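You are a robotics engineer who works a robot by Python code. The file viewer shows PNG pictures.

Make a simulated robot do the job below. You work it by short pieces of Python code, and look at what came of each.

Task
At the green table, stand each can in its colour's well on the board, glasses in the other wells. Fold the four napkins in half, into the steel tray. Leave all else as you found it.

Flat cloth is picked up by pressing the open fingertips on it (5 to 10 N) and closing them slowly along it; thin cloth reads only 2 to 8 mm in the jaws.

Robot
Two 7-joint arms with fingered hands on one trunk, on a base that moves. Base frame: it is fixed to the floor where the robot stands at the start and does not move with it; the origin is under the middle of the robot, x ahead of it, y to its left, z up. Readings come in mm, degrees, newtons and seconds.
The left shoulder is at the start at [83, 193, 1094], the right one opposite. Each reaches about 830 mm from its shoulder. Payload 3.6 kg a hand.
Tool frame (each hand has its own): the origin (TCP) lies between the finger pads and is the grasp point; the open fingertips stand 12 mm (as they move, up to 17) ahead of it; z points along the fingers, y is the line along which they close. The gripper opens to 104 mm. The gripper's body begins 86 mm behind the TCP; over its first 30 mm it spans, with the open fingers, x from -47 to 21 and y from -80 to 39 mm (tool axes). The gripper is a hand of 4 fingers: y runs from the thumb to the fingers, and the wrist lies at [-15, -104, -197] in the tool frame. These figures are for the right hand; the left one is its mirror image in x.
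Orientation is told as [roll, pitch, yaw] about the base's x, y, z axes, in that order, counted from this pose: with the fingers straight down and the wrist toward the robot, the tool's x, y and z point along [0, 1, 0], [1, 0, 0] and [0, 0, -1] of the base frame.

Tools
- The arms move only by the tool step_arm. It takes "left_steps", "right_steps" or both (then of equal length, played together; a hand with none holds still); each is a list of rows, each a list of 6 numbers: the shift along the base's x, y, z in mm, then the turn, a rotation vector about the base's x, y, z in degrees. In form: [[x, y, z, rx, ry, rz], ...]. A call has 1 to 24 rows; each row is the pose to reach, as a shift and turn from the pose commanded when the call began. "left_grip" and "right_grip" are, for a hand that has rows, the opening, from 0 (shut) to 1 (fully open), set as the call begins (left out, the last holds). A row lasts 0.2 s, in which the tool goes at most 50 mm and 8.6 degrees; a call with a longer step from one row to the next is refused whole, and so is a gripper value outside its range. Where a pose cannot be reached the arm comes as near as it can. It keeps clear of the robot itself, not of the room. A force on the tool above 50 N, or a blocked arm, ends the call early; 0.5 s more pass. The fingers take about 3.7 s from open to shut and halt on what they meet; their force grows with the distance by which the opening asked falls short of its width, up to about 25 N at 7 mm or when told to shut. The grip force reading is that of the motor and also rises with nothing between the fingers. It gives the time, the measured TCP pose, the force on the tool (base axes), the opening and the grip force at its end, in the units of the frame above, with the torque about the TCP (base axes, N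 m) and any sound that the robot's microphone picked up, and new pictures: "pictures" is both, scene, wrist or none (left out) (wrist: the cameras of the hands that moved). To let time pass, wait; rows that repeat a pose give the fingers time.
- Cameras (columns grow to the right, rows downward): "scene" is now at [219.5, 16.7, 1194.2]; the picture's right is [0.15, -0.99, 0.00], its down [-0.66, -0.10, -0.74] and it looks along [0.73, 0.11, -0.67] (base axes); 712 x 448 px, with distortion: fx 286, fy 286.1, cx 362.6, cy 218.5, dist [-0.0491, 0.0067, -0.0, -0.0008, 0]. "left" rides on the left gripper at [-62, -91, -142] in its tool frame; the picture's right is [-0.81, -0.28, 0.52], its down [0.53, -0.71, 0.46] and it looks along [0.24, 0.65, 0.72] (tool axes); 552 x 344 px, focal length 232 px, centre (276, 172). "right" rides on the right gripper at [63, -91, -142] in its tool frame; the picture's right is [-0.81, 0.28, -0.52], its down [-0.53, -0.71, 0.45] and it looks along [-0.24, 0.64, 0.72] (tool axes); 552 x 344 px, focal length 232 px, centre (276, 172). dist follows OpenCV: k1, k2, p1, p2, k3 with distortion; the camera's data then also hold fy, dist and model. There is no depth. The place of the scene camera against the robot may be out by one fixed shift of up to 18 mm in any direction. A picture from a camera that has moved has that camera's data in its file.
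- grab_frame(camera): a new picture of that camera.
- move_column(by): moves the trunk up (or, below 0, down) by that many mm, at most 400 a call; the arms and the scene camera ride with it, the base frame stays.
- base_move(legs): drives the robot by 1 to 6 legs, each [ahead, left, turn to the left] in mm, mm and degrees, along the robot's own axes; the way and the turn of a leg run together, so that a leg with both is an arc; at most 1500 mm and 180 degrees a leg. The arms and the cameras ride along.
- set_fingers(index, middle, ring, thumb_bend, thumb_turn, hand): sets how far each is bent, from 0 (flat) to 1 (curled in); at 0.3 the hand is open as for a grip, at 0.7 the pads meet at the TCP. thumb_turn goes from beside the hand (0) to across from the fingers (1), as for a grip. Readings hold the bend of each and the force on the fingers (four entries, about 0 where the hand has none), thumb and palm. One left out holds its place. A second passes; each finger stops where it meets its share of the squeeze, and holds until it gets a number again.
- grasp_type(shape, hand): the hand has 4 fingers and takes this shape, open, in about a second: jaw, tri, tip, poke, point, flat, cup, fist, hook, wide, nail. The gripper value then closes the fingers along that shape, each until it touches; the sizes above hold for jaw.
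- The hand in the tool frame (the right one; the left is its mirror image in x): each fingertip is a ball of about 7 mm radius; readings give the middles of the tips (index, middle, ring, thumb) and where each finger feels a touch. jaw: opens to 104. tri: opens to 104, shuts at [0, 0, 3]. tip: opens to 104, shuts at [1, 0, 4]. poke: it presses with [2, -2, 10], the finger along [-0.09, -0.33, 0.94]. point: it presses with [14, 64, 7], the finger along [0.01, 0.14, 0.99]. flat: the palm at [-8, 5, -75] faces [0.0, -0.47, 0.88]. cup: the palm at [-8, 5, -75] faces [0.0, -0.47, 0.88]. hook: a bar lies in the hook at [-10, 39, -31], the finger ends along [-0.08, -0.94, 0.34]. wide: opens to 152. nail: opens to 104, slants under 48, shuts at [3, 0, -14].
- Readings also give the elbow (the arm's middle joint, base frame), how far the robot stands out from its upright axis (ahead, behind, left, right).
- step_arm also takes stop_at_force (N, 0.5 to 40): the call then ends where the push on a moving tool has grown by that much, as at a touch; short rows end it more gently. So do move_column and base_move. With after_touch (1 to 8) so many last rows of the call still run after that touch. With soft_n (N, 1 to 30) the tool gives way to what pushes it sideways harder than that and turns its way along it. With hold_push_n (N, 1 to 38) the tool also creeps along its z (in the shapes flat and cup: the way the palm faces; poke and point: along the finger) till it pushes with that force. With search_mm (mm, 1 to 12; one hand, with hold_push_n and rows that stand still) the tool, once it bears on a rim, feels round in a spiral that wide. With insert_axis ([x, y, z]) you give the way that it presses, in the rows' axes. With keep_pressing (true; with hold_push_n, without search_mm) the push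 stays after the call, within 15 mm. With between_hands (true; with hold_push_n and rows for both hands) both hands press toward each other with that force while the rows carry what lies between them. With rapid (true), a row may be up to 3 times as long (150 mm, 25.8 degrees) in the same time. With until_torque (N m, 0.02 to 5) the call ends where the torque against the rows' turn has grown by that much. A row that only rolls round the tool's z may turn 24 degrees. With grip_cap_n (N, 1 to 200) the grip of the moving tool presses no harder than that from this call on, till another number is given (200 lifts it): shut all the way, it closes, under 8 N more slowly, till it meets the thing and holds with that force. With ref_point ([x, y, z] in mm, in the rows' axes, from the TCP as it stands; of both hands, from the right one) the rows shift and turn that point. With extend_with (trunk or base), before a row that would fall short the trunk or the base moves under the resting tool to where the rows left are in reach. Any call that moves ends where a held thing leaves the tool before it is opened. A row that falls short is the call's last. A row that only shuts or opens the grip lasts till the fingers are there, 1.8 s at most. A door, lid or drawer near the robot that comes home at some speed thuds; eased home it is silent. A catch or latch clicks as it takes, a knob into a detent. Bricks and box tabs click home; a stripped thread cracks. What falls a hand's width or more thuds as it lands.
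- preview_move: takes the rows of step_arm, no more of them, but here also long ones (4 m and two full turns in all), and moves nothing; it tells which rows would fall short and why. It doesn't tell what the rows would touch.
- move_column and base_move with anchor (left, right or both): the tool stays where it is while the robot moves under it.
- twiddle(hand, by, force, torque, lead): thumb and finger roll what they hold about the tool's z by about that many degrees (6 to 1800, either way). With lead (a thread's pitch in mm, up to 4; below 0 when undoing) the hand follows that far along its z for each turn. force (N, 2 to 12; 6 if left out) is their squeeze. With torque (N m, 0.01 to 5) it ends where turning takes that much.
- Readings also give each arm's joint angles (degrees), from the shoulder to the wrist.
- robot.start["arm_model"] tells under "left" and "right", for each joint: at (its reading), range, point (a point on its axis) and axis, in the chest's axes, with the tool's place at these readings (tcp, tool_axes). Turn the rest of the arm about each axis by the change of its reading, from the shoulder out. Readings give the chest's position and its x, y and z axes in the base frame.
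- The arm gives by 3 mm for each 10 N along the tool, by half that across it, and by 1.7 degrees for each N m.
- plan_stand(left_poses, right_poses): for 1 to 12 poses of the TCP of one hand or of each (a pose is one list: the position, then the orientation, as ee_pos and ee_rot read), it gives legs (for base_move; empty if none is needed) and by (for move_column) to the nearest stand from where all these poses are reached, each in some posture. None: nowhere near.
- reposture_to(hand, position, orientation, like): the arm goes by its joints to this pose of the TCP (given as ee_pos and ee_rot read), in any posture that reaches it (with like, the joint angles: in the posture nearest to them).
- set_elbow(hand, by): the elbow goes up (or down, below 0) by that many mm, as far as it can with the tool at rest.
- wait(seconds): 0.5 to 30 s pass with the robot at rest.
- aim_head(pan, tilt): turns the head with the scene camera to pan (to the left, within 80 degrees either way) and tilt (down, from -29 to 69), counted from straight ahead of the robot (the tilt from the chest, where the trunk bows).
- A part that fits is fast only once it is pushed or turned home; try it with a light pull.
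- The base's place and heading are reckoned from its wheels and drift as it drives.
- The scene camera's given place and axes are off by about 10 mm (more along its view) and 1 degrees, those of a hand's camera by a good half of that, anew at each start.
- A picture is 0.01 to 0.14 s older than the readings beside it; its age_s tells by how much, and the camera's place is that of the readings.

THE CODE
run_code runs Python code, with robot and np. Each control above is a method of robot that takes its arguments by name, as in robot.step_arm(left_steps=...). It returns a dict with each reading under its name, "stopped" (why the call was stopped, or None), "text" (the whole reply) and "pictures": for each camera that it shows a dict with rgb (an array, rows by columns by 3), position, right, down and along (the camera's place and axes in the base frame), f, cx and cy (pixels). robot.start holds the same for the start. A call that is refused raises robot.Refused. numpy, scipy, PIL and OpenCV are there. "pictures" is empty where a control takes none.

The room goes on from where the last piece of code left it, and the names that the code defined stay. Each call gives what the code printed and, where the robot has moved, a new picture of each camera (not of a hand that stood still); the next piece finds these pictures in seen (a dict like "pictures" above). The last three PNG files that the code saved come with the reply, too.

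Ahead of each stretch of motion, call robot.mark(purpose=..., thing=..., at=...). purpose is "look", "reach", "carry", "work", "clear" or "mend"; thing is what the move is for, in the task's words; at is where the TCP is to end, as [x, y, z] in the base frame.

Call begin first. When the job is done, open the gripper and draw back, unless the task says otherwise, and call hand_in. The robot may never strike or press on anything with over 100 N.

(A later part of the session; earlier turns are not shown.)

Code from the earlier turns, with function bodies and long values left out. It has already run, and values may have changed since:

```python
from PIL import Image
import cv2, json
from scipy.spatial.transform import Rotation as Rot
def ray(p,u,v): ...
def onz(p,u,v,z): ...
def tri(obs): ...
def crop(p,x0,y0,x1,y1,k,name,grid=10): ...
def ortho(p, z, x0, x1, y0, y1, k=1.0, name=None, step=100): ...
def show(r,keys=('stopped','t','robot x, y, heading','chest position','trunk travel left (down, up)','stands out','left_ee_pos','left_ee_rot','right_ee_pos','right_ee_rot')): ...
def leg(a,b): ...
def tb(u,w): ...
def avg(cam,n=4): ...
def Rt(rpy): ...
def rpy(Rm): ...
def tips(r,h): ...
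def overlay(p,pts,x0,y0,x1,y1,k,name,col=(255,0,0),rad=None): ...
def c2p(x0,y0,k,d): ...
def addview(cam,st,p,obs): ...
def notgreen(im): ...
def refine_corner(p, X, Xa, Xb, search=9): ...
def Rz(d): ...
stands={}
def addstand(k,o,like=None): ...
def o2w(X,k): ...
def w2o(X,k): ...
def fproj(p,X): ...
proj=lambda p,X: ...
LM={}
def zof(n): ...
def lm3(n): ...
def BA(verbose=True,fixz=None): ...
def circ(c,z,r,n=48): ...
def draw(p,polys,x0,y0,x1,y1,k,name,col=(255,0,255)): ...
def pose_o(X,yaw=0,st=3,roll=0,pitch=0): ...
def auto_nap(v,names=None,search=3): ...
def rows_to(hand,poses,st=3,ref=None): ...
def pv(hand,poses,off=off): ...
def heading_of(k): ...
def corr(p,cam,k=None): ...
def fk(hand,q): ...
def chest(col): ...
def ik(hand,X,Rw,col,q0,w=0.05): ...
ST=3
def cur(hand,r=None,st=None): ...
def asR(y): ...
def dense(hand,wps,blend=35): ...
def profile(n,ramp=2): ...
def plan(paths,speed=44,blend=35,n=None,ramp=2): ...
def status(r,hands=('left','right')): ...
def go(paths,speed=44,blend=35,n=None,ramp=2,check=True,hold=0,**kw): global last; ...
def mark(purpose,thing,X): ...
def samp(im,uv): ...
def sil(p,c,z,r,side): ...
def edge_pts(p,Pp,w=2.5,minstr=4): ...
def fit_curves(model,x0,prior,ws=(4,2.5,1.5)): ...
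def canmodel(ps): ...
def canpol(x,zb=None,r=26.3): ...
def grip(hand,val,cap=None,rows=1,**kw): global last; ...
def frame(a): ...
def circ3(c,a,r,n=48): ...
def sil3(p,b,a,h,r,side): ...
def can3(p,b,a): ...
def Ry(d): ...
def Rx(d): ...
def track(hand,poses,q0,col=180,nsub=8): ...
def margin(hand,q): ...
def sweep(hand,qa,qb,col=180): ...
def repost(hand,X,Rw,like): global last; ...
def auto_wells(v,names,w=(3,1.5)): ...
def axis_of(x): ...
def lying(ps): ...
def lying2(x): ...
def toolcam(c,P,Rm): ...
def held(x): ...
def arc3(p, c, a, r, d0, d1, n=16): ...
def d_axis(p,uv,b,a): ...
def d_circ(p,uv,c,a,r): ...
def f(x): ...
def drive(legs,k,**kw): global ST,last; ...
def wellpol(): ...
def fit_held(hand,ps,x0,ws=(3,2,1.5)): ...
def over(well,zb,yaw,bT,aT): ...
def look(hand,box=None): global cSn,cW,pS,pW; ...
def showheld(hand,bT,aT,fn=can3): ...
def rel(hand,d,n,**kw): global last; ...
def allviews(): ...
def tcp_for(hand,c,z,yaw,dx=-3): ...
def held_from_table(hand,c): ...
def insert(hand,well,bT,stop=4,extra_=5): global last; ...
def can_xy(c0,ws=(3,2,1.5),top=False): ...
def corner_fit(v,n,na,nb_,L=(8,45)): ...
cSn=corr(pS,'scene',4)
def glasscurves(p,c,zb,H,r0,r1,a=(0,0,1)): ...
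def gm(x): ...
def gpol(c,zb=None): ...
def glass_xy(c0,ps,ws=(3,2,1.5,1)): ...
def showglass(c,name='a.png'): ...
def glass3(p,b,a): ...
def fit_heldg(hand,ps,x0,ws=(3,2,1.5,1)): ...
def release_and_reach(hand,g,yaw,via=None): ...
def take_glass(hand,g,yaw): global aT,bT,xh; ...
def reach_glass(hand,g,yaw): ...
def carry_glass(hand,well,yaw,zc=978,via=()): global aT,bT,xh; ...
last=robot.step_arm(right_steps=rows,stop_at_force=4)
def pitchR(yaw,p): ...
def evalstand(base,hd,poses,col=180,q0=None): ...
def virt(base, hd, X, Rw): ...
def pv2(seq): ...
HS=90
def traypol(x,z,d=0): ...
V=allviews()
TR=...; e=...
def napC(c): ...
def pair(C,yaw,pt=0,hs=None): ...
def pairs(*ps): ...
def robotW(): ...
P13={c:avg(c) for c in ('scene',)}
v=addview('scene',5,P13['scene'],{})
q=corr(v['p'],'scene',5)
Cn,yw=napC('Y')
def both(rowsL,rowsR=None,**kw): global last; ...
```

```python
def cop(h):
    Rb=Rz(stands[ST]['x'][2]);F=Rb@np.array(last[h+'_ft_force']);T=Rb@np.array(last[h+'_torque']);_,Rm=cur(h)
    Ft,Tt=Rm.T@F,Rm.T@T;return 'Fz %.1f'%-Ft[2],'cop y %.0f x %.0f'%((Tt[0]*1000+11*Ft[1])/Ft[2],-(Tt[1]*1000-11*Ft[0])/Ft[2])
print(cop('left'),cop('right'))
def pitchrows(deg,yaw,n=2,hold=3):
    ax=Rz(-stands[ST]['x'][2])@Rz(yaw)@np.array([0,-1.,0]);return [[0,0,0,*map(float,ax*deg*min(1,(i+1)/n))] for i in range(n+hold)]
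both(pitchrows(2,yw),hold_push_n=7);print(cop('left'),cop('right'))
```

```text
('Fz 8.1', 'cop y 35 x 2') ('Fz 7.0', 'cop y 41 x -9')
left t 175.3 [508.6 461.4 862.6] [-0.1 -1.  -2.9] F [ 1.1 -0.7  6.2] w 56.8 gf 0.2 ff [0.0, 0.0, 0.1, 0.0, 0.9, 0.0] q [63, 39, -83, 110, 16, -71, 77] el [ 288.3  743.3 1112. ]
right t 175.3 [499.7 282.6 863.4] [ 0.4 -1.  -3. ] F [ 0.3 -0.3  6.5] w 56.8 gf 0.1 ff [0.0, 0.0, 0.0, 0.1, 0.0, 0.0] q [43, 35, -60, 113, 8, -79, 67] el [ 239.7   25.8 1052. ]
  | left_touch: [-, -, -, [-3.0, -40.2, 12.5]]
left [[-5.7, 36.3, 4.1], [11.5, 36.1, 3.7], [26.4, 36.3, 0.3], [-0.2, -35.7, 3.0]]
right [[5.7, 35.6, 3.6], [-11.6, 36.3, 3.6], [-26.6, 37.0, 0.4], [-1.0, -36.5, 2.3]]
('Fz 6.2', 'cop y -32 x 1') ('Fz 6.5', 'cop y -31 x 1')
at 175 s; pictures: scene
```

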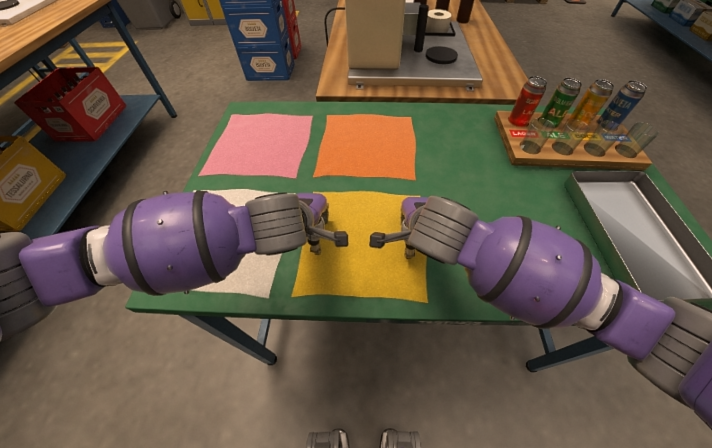

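```python
both(pitchrows(-0.9,yw,n=1,hold=3),hold_push_n=9);print(cop('left'),cop('right'))
```

```text
left t 176.6 [508.9 461.7 862.6] [-0.2 -0.5 -3.1] F [-0.2 -0.5  8.2] w 50.2 gf 2.5 ff [0.1, 0.0, 0.0, 0.0, 1.0, 0.1] q [63, 39, -83, 110, 17, -71, 77] el [ 289.2  743.1 1113. ]
right t 176.6 [499.7 282.7 863.1] [ 0.2 -0.5 -2.9] F [0.7 0.6 7.8] w 57.1 gf 0.0 ff [0.0, 0.0, 0.0, 0.0, 0.1, 0.0] q [44, 35, -60, 112, 8, -80, 66] el [ 240.9   26.5 1052. ]
  | left_touch: [-, -, -, [-3.9, -36.8, 12.2]]
left [[-5.9, 28.5, 3.9], [10.4, 34.7, 4.0], [27.2, 29.1, 0.1], [1.4, -32.8, 2.4]]
right [[5.0, 36.1, 3.9], [-11.6, 36.3, 3.6], [-26.6, 37.0, 0.4], [-1.0, -36.5, 2.3]]
('Fz 8.2', 'cop y -13 x 5') ('Fz 7.8', 'cop y -10 x -4')
at 177 s; pictures: scene, left
```

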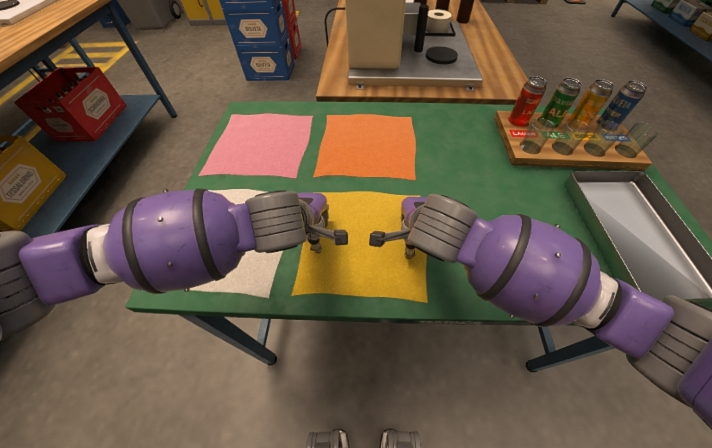

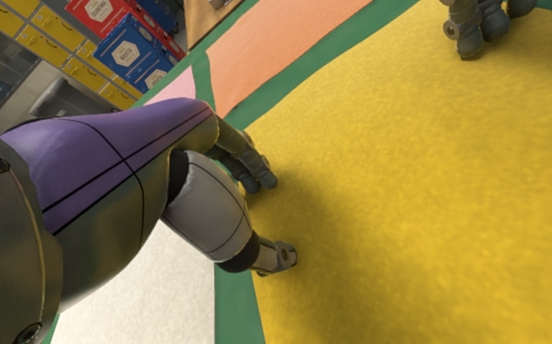

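```python
mark('work','yellow napkin',cur('right')[0])
both([[0]*6]*12,hold_push_n=8,left_grip=0,right_grip=0,grip_cap_n=18);print(cop('left'),cop('right'))
def look3():
    global pS,pL,pR,cSn,cL_,cR_
    pS,pL,pR=avg('scene'),avg('left'),avg('right');cSn,cL_,cR_=corr(pS,'scene',ST),corr(pL,'left',ST),corr(pR,'right',ST)
look3();ortho(cSn,854,330,700,200,560,2.5,'a.png',step=50);crop(pR,180,110,400,300,4,'b.png');crop(pL,152,110,372,300,4,'c.png')
```

```text
left t 180.7 [511.  463.9 862.3] [-0.1 -0.9 -2.8] F [3.6 3.5 8.1] w 0.0 gf 17.9 ff [0.1, 0.1, 0.0, 0.0, 0.1, 0.0] q [63, 39, -83, 110, 16, -70, 77] el [ 288.3  743.3 1112. ]
right t 180.7 [501.1 283.9 865.5] [ 0.4 -0.7 -2.9] F [ 1.4  0.9 11.7] w 2.6 gf 18.4 ff [0.1, 0.0, 0.0, 0.0, 0.0, 0.0] q [44, 35, -60, 112, 8, -80, 66] el [ 241.8   26.2 1052. ]
left [[-8.3, 5.7, 4.3], [10.5, 1.7, 2.2], [27.2, 0.9, 0.1], [0.1, 1.3, -0.5]]
right [[3.7, 3.6, 4.1], [-11.2, 8.1, 2.1], [-26.7, 2.8, -0.8], [-0.4, -4.4, 0.4]]
('Fz 8.1', 'cop y 10 x -11') ('Fz 11.7', 'cop y 2 x -3')
at 181 s; pictures: scene, right, left, a.png, b.png, c.png
```

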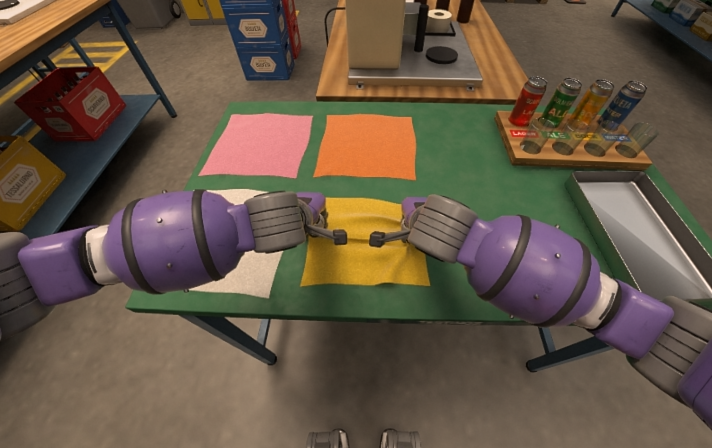

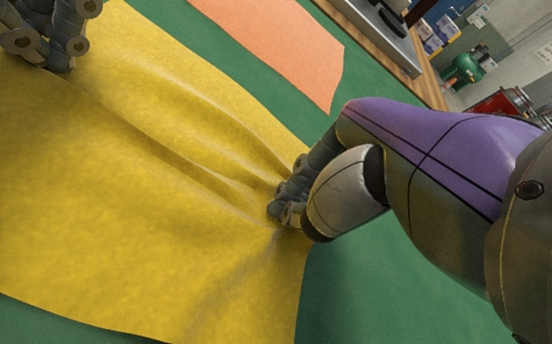

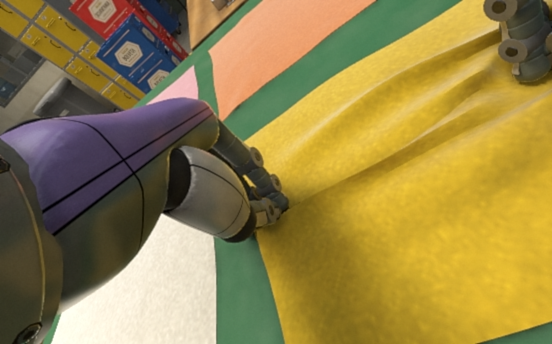

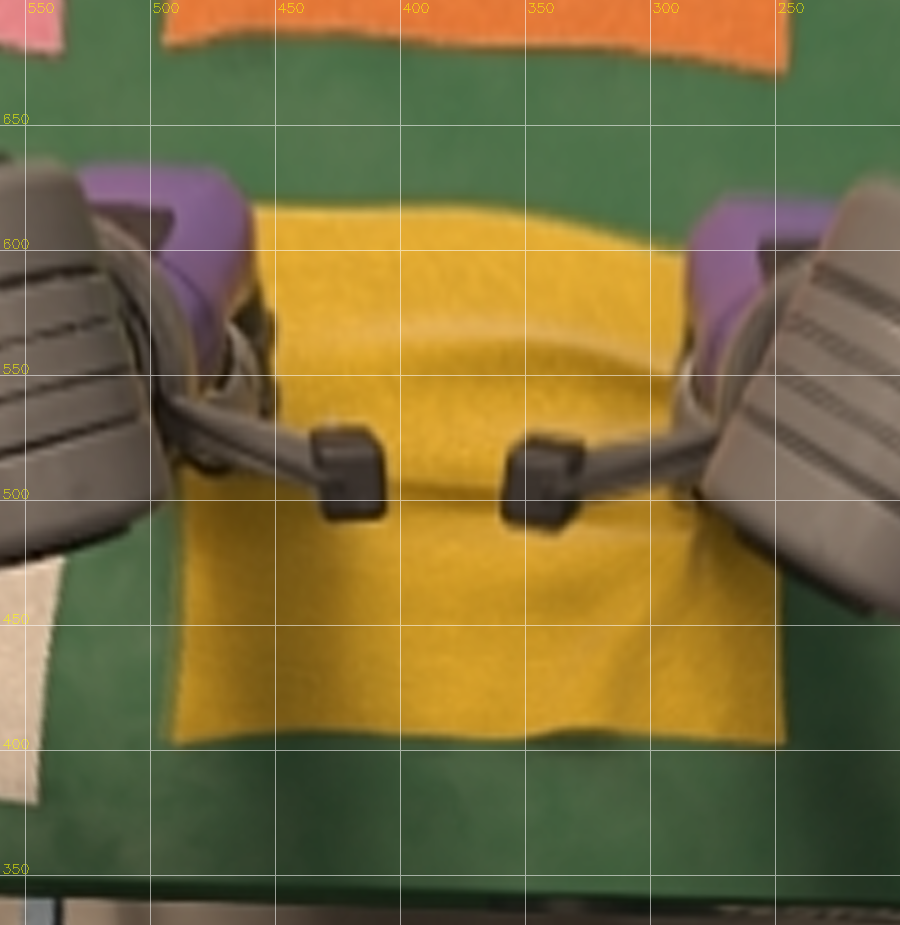

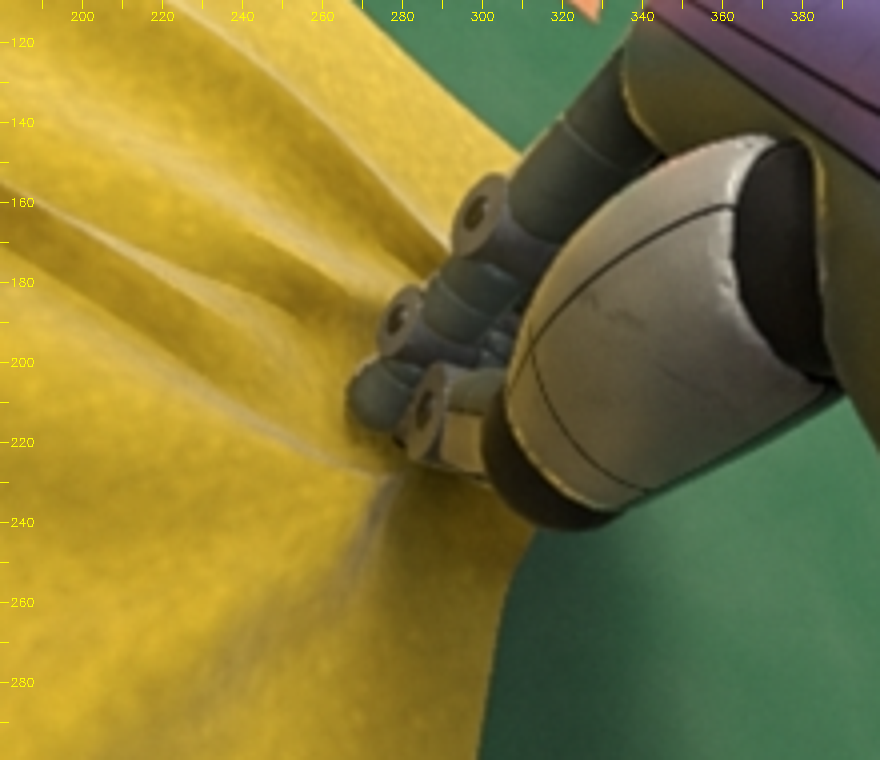

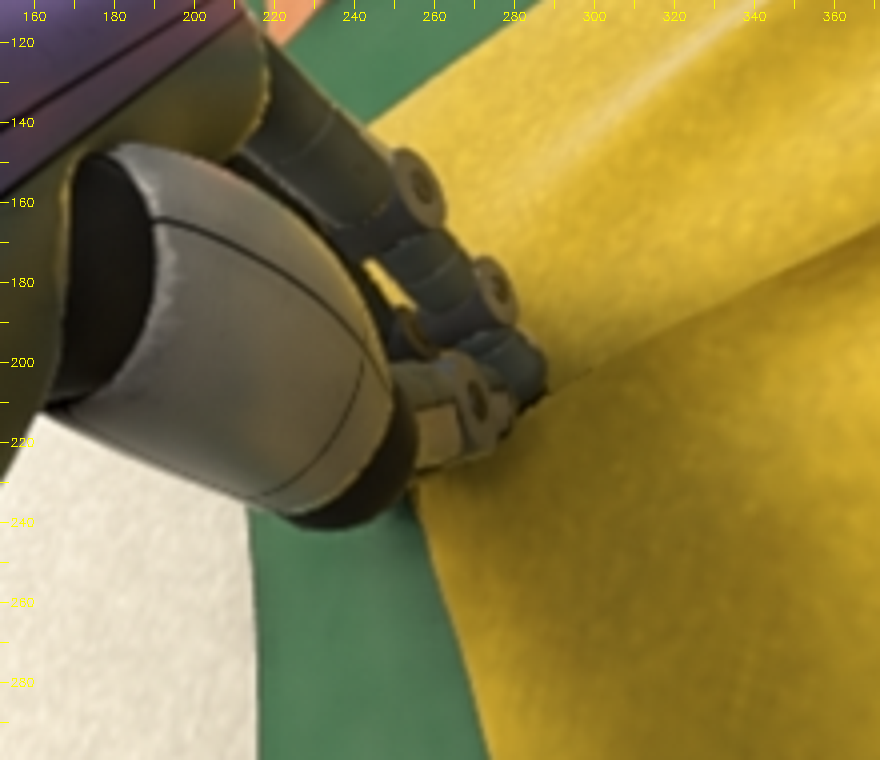

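```python
def zrows(zs): return [[0,0,float(z),0,0,0] for z in zs]
both(zrows([6,14,24,36,48]))
look3();crop(pR,130,60,400,320,4,'b.png');crop(pL,152,60,422,320,4,'c.png');crop(pS,270,160,470,320,5,'a.png')
```

```text
STOPPED: stopped in row 4 (left hand): the held thing left the tool; the commanded pose is now the measured one
left t 182.5 [508.4 462.6 888.2] [-0.1 -0.4 -3. ] F [ 0.2  0.2 -0.1] w 0.0 gf 18.1 ff [0.1, 0.0, 0.1, 0.0, 0.0, 0.0] q [65, 40, -81, 114, 20, -74, 76] el [ 291.5  747.6 1121. ]
right t 182.5 [499.  281.8 890.8] [ 0.2 -0.4 -2.9] F [ 0.1  0.2 -0.4] w 0.0 gf 17.4 ff [0.0, 0.0, 0.1, 0.0, 0.1, 0.0] q [45, 35, -58, 116, 11, -84, 65] el [ 246.4   23.9 1057. ]
left [[-9.1, 3.8, 3.8], [10.8, 2.0, 3.5], [27.0, -0.1, 0.1], [0.5, 1.8, 0.2]]
right [[6.3, -3.0, 2.4], [-11.3, 9.4, 3.4], [-26.8, -0.2, 1.1], [-4.2, -0.9, -0.3]]
at 183 s; pictures: scene, right, left, b.png, c.png, a.png
```

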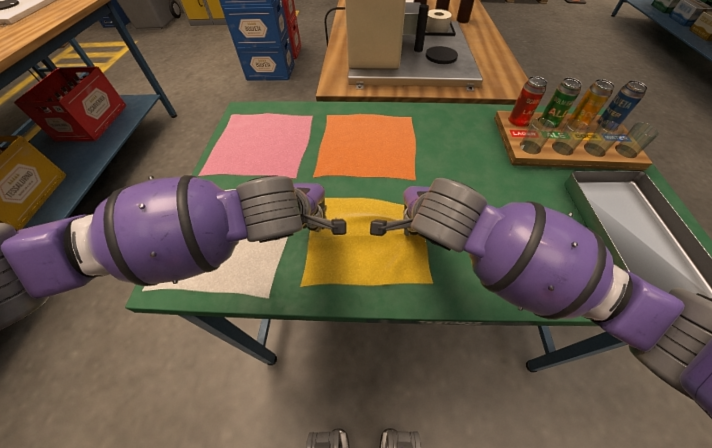

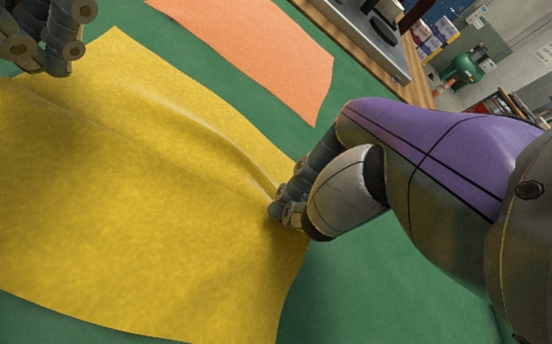

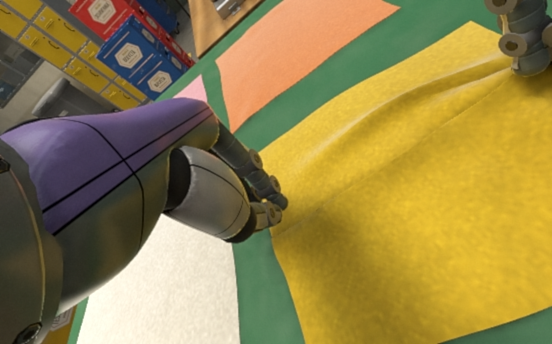

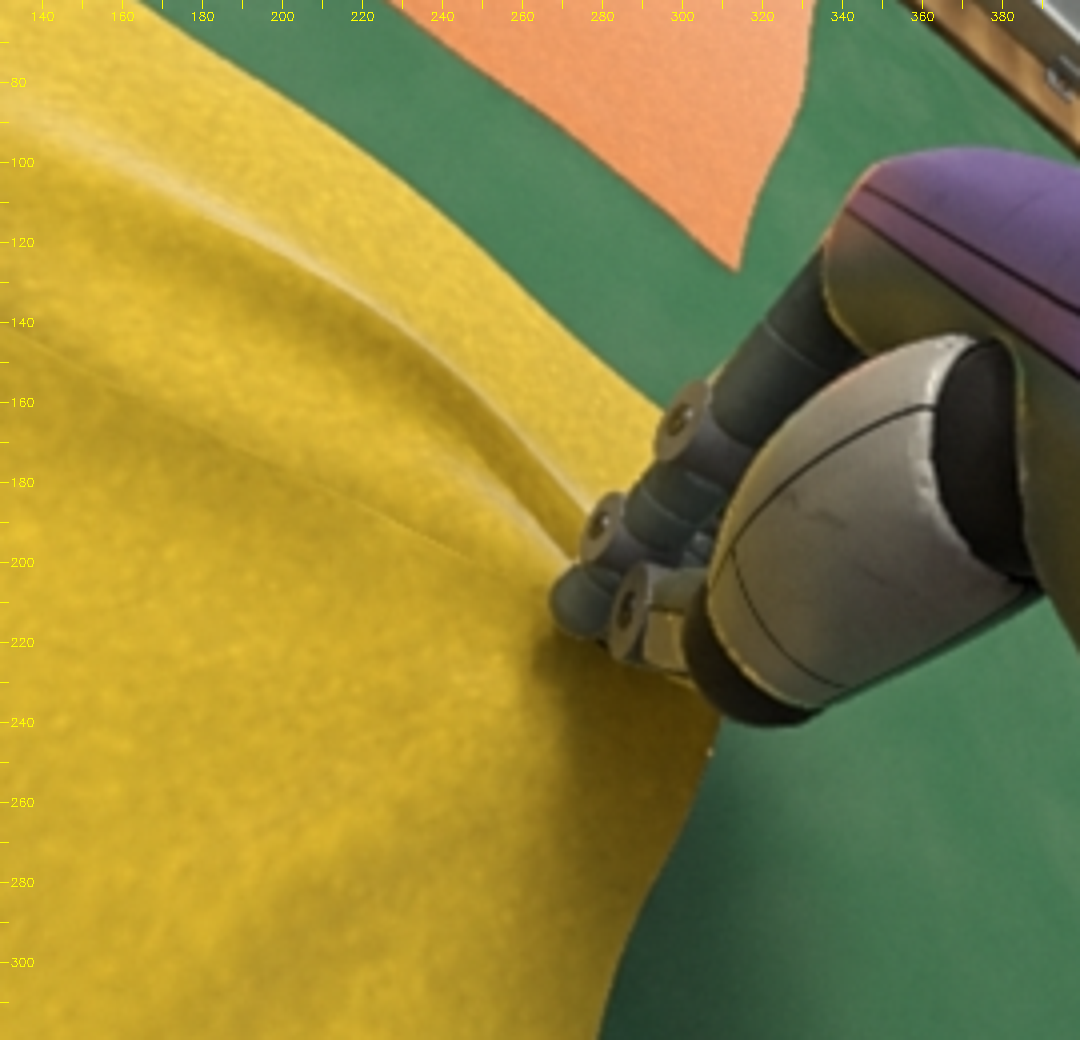

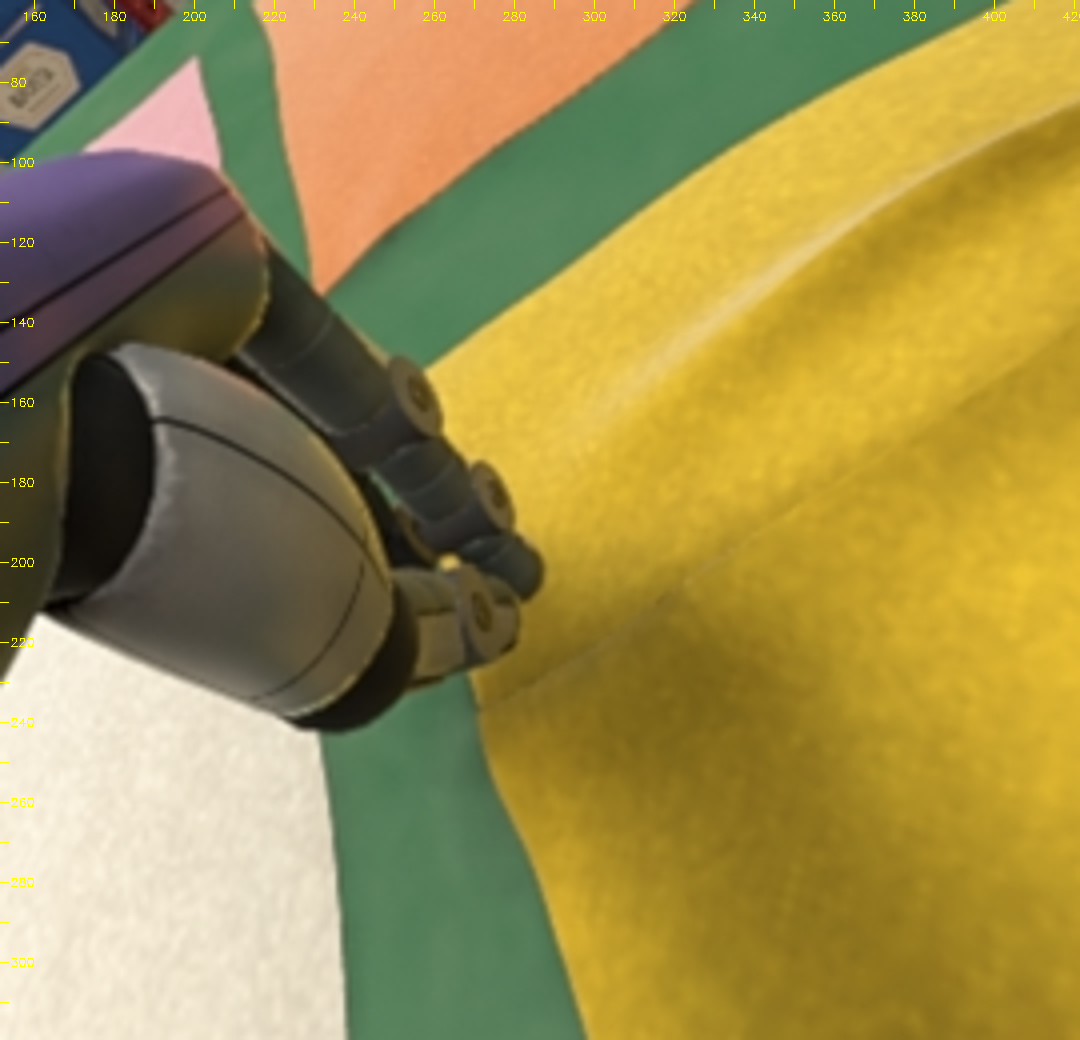

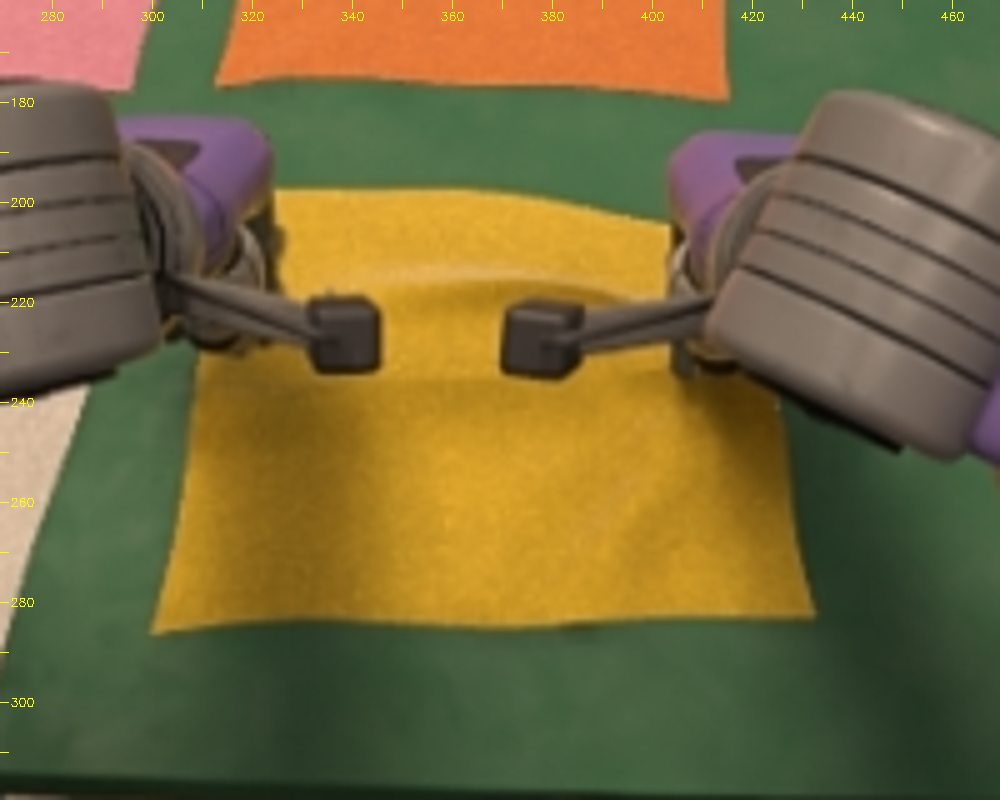

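```python
crop(pL,400,0,552,130,7,'a.png');crop(pR,0,0,220,170,5,'b.png')
A=ortho(cSn,854,370,670,210,530,1.6);B_=ortho(cL_,854,370,670,210,530,1.6);C_=ortho(cR_,854,370,670,210,530,1.6)
def gridded(im,x0,x1,y0,y1,k,step=50):
    g=im.copy()
    for x in range(int(np.ceil(x0/step))*step,int(x1),step):
        r=int((x1-x)*k);cv2.line(g,(0,r),(g.shape[1],r),(255,255,255),1);cv2.putText(g,str(x),(2,r-2),0,.4,(0,255,255),1)
    for y in range(int(np.ceil(y0/step))*step,int(y1),step):
        r=int((y1-y)*k);cv2.line(g,(r,0),(r,g.shape[0]),(255,255,255),1);cv2.putText(g,str(y),(r+2,12),0,.4,(0,255,255),1)
    return cv2.addWeighted(g,.6,im,.4,0)
def ortho3(z,x0,x1,y0,y1,k,name,cams=None):
    Image.fromarray(np.hstack([gridded(ortho(c,z,x0,x1,y0,y1,k),x0,x1,y0,y1,k) for c in (cams or (cL_,cSn,cR_))])).save(name)
ortho3(854,370,670,210,530,1.7,'c.png')
```

```text
at 183 s; pictures: a.png, b.png, c.png
```

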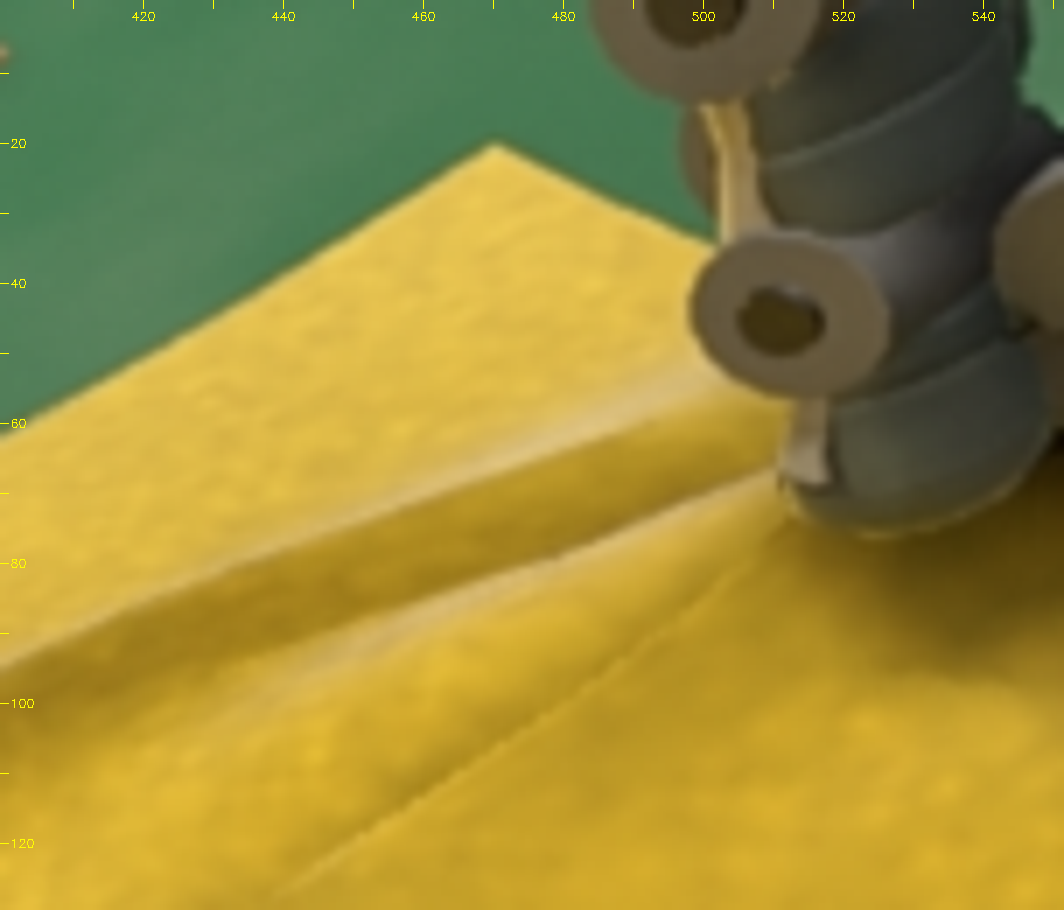

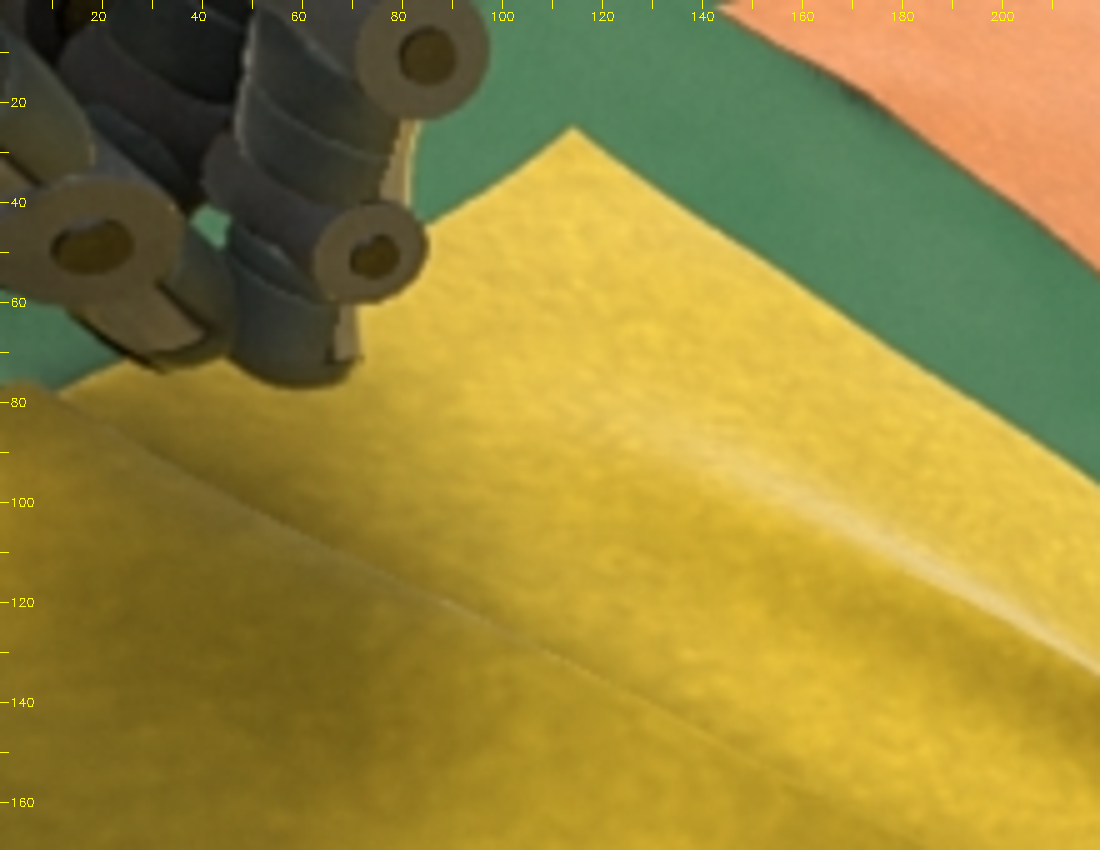

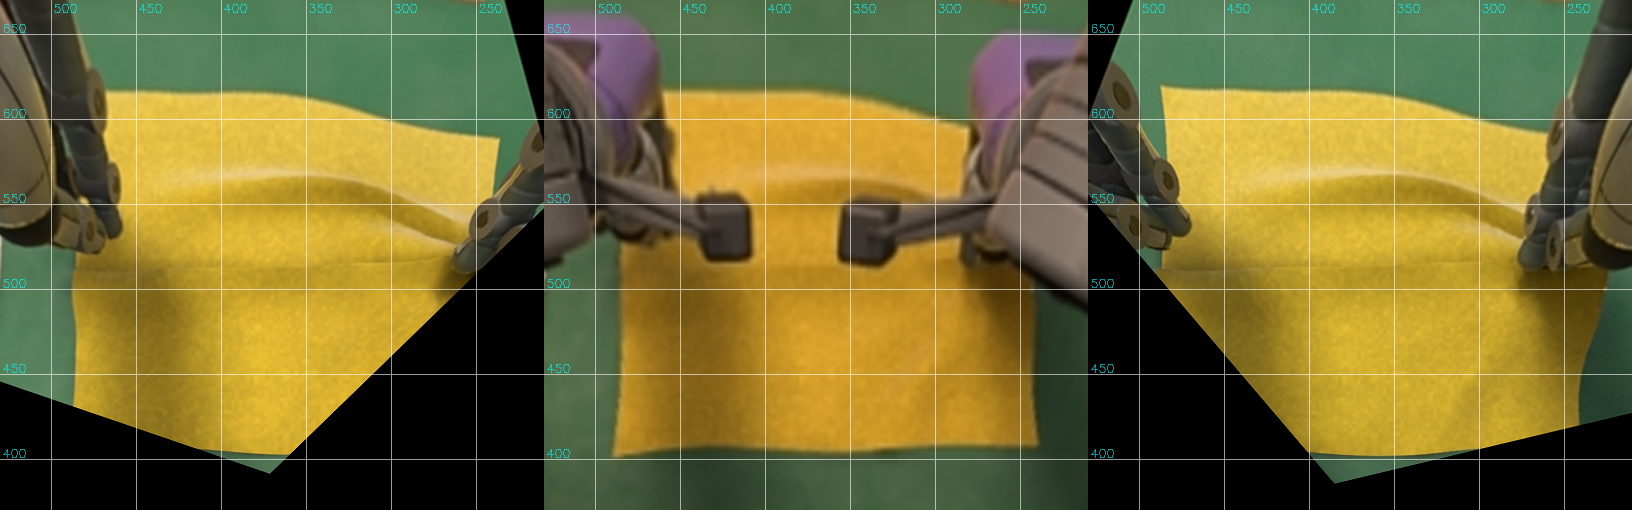

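```python
mark('mend','yellow napkin',[510,460,863])
go({'left':[([510,460,884],pitchR(yw,0.3))]},n=2,hold=1,left_grip=0.44)
go({'left':[([510,460,867],pitchR(yw,0.3))]},n=2)
def one(hand,rows,**kw):
    global last
    last=robot.step_arm(**{hand+'_steps':rows},**kw);status(last,[hand]);print(last[hand+'_fingertips'],cop(hand));return last
one('left',[[0]*6]*5,hold_push_n=8)
look3();crop(pR,0,0,220,170,5,'a.png');crop(pL,190,130,370,310,5,'b.png')
```

```text
left t 184.0 [510.2 460.4 884.1] [-0.1 -0.3 -3. ] F [ 0.1  0.1 -0.1] w 44.6 gf 0.0 ff [0.0, 0.0, 0.1, 0.1, 0.0, 0.0] q [64, 40, -81, 113, 19, -74, 75] el [ 292.9  745.2 1119. ]
left t 184.7 [509.1 459.2 867.2] [-0.1 -0.3 -2.5] F [0.2 0.  0.1] w 44.9 gf 0.1 ff [0.1, 0.0, 0.1, 0.1, 0.0, 0.1] q [63, 39, -82, 110, 17, -72, 76] el [ 289.6  740.9 1111. ]
left t 186.0 [510.1 459.5 862.6] [ 0.  -0.2 -2.5] F [-0.1 -0.1  8.8] w 46.5 gf 0.2 ff [0.0, 0.0, 0.0, 0.1, 0.0, 0.1] q [62, 38, -82, 110, 17, -72, 76] el [ 289.1  739.  1109. ]
[[-6.0, 29.9, 3.9], [11.3, 29.9, 4.2], [28.3, 30.0, 0.1], [0.2, -31.0, 3.2]] ('Fz 8.8', 'cop y -31 x 0')
at 186 s; pictures: scene, left, a.png, b.png
```

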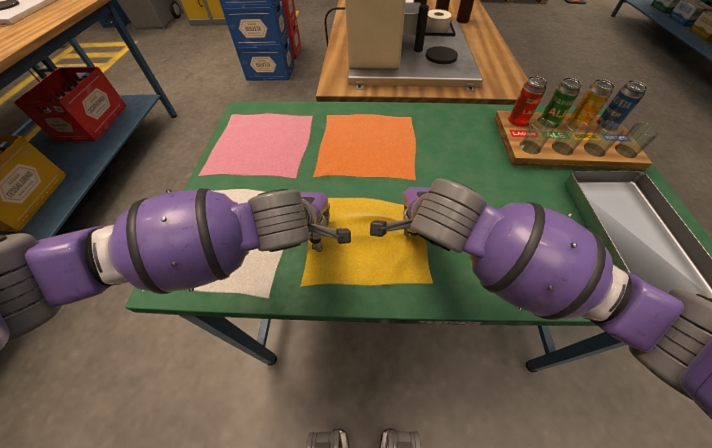

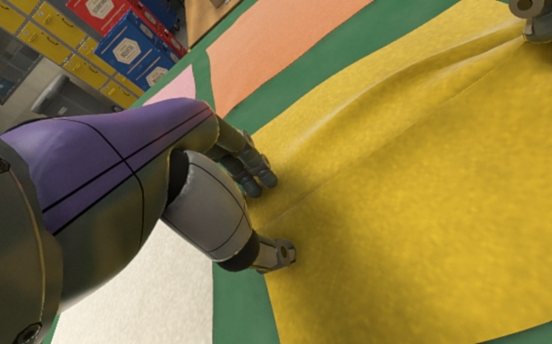

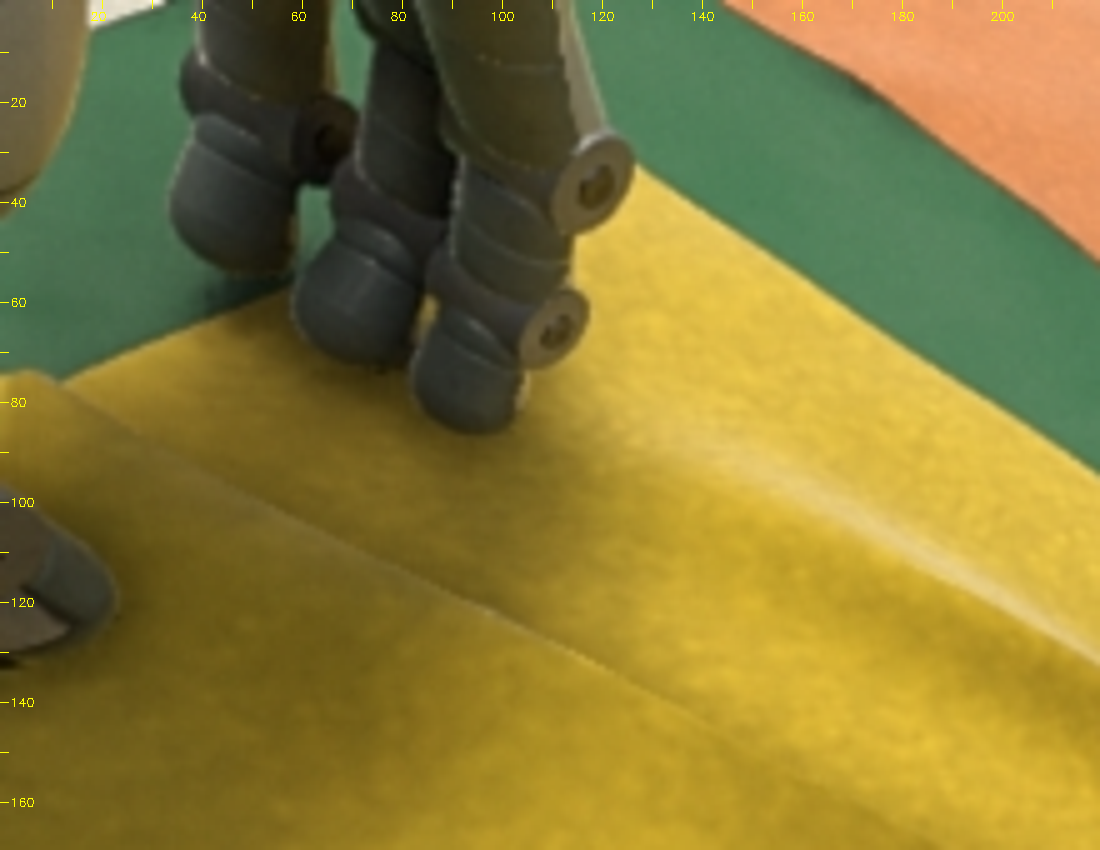

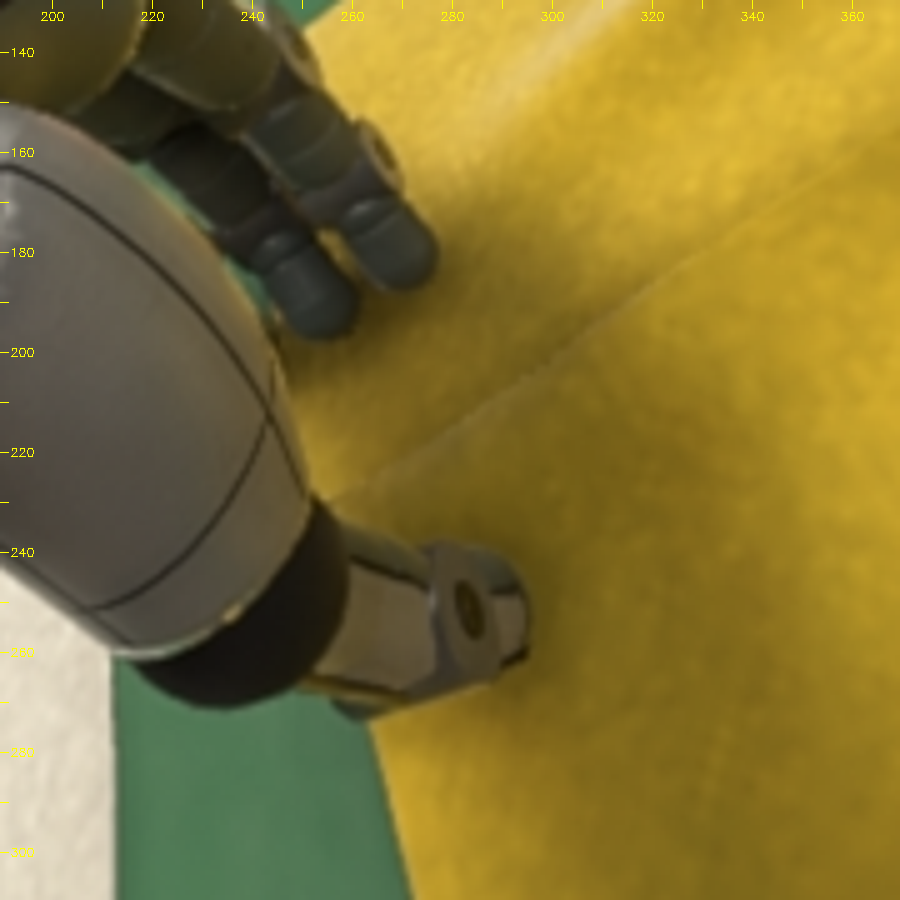

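```python
one('left',pitchrows(-0.8,yw,n=1,hold=2),hold_push_n=8)
one('left',[[0]*6]*12,hold_push_n=8,left_grip=0.0,grip_cap_n=7)
look3();crop(pR,0,0,220,170,5,'a.png');crop(pL,190,130,370,310,5,'b.png');ortho3(854,370,670,210,530,1.7,'c.png')
```

```text
left t 187.1 [510.2 458.9 862.6] [ 0.   0.  -2.6] F [ 0.1 -0.   7.5] w 45.9 gf 0.0 ff [0.1, 0.1, 0.0, 0.0, 0.0, 0.0] q [62, 38, -82, 109, 17, -72, 76] el [ 289.1  739.  1109. ]
[[-6.0, 29.9, 3.9], [11.3, 29.9, 4.2], [28.3, 30.0, 0.1], [0.2, -31.0, 3.2]] ('Fz 7.5', 'cop y -0 x -1')
left t 191.1 [512.6 459.3 861.5] [-0.1 -0.4 -2.4] F [3.2 0.8 7.9] w 19.1 gf 7.1 ff [0.1, 0.0, 0.1, 0.1, 0.0, 0.0] q [62, 38, -82, 109, 16, -71, 76] el [ 288.8  738.  1108. ]
[[-6.1, 17.3, 3.4], [11.0, 15.6, 2.6], [28.2, 13.9, 1.7], [0.0, -3.9, 0.5]] ('Fz 7.9', 'cop y 14 x -2')
at 191 s; pictures: scene, left, a.png, b.png, c.png
```

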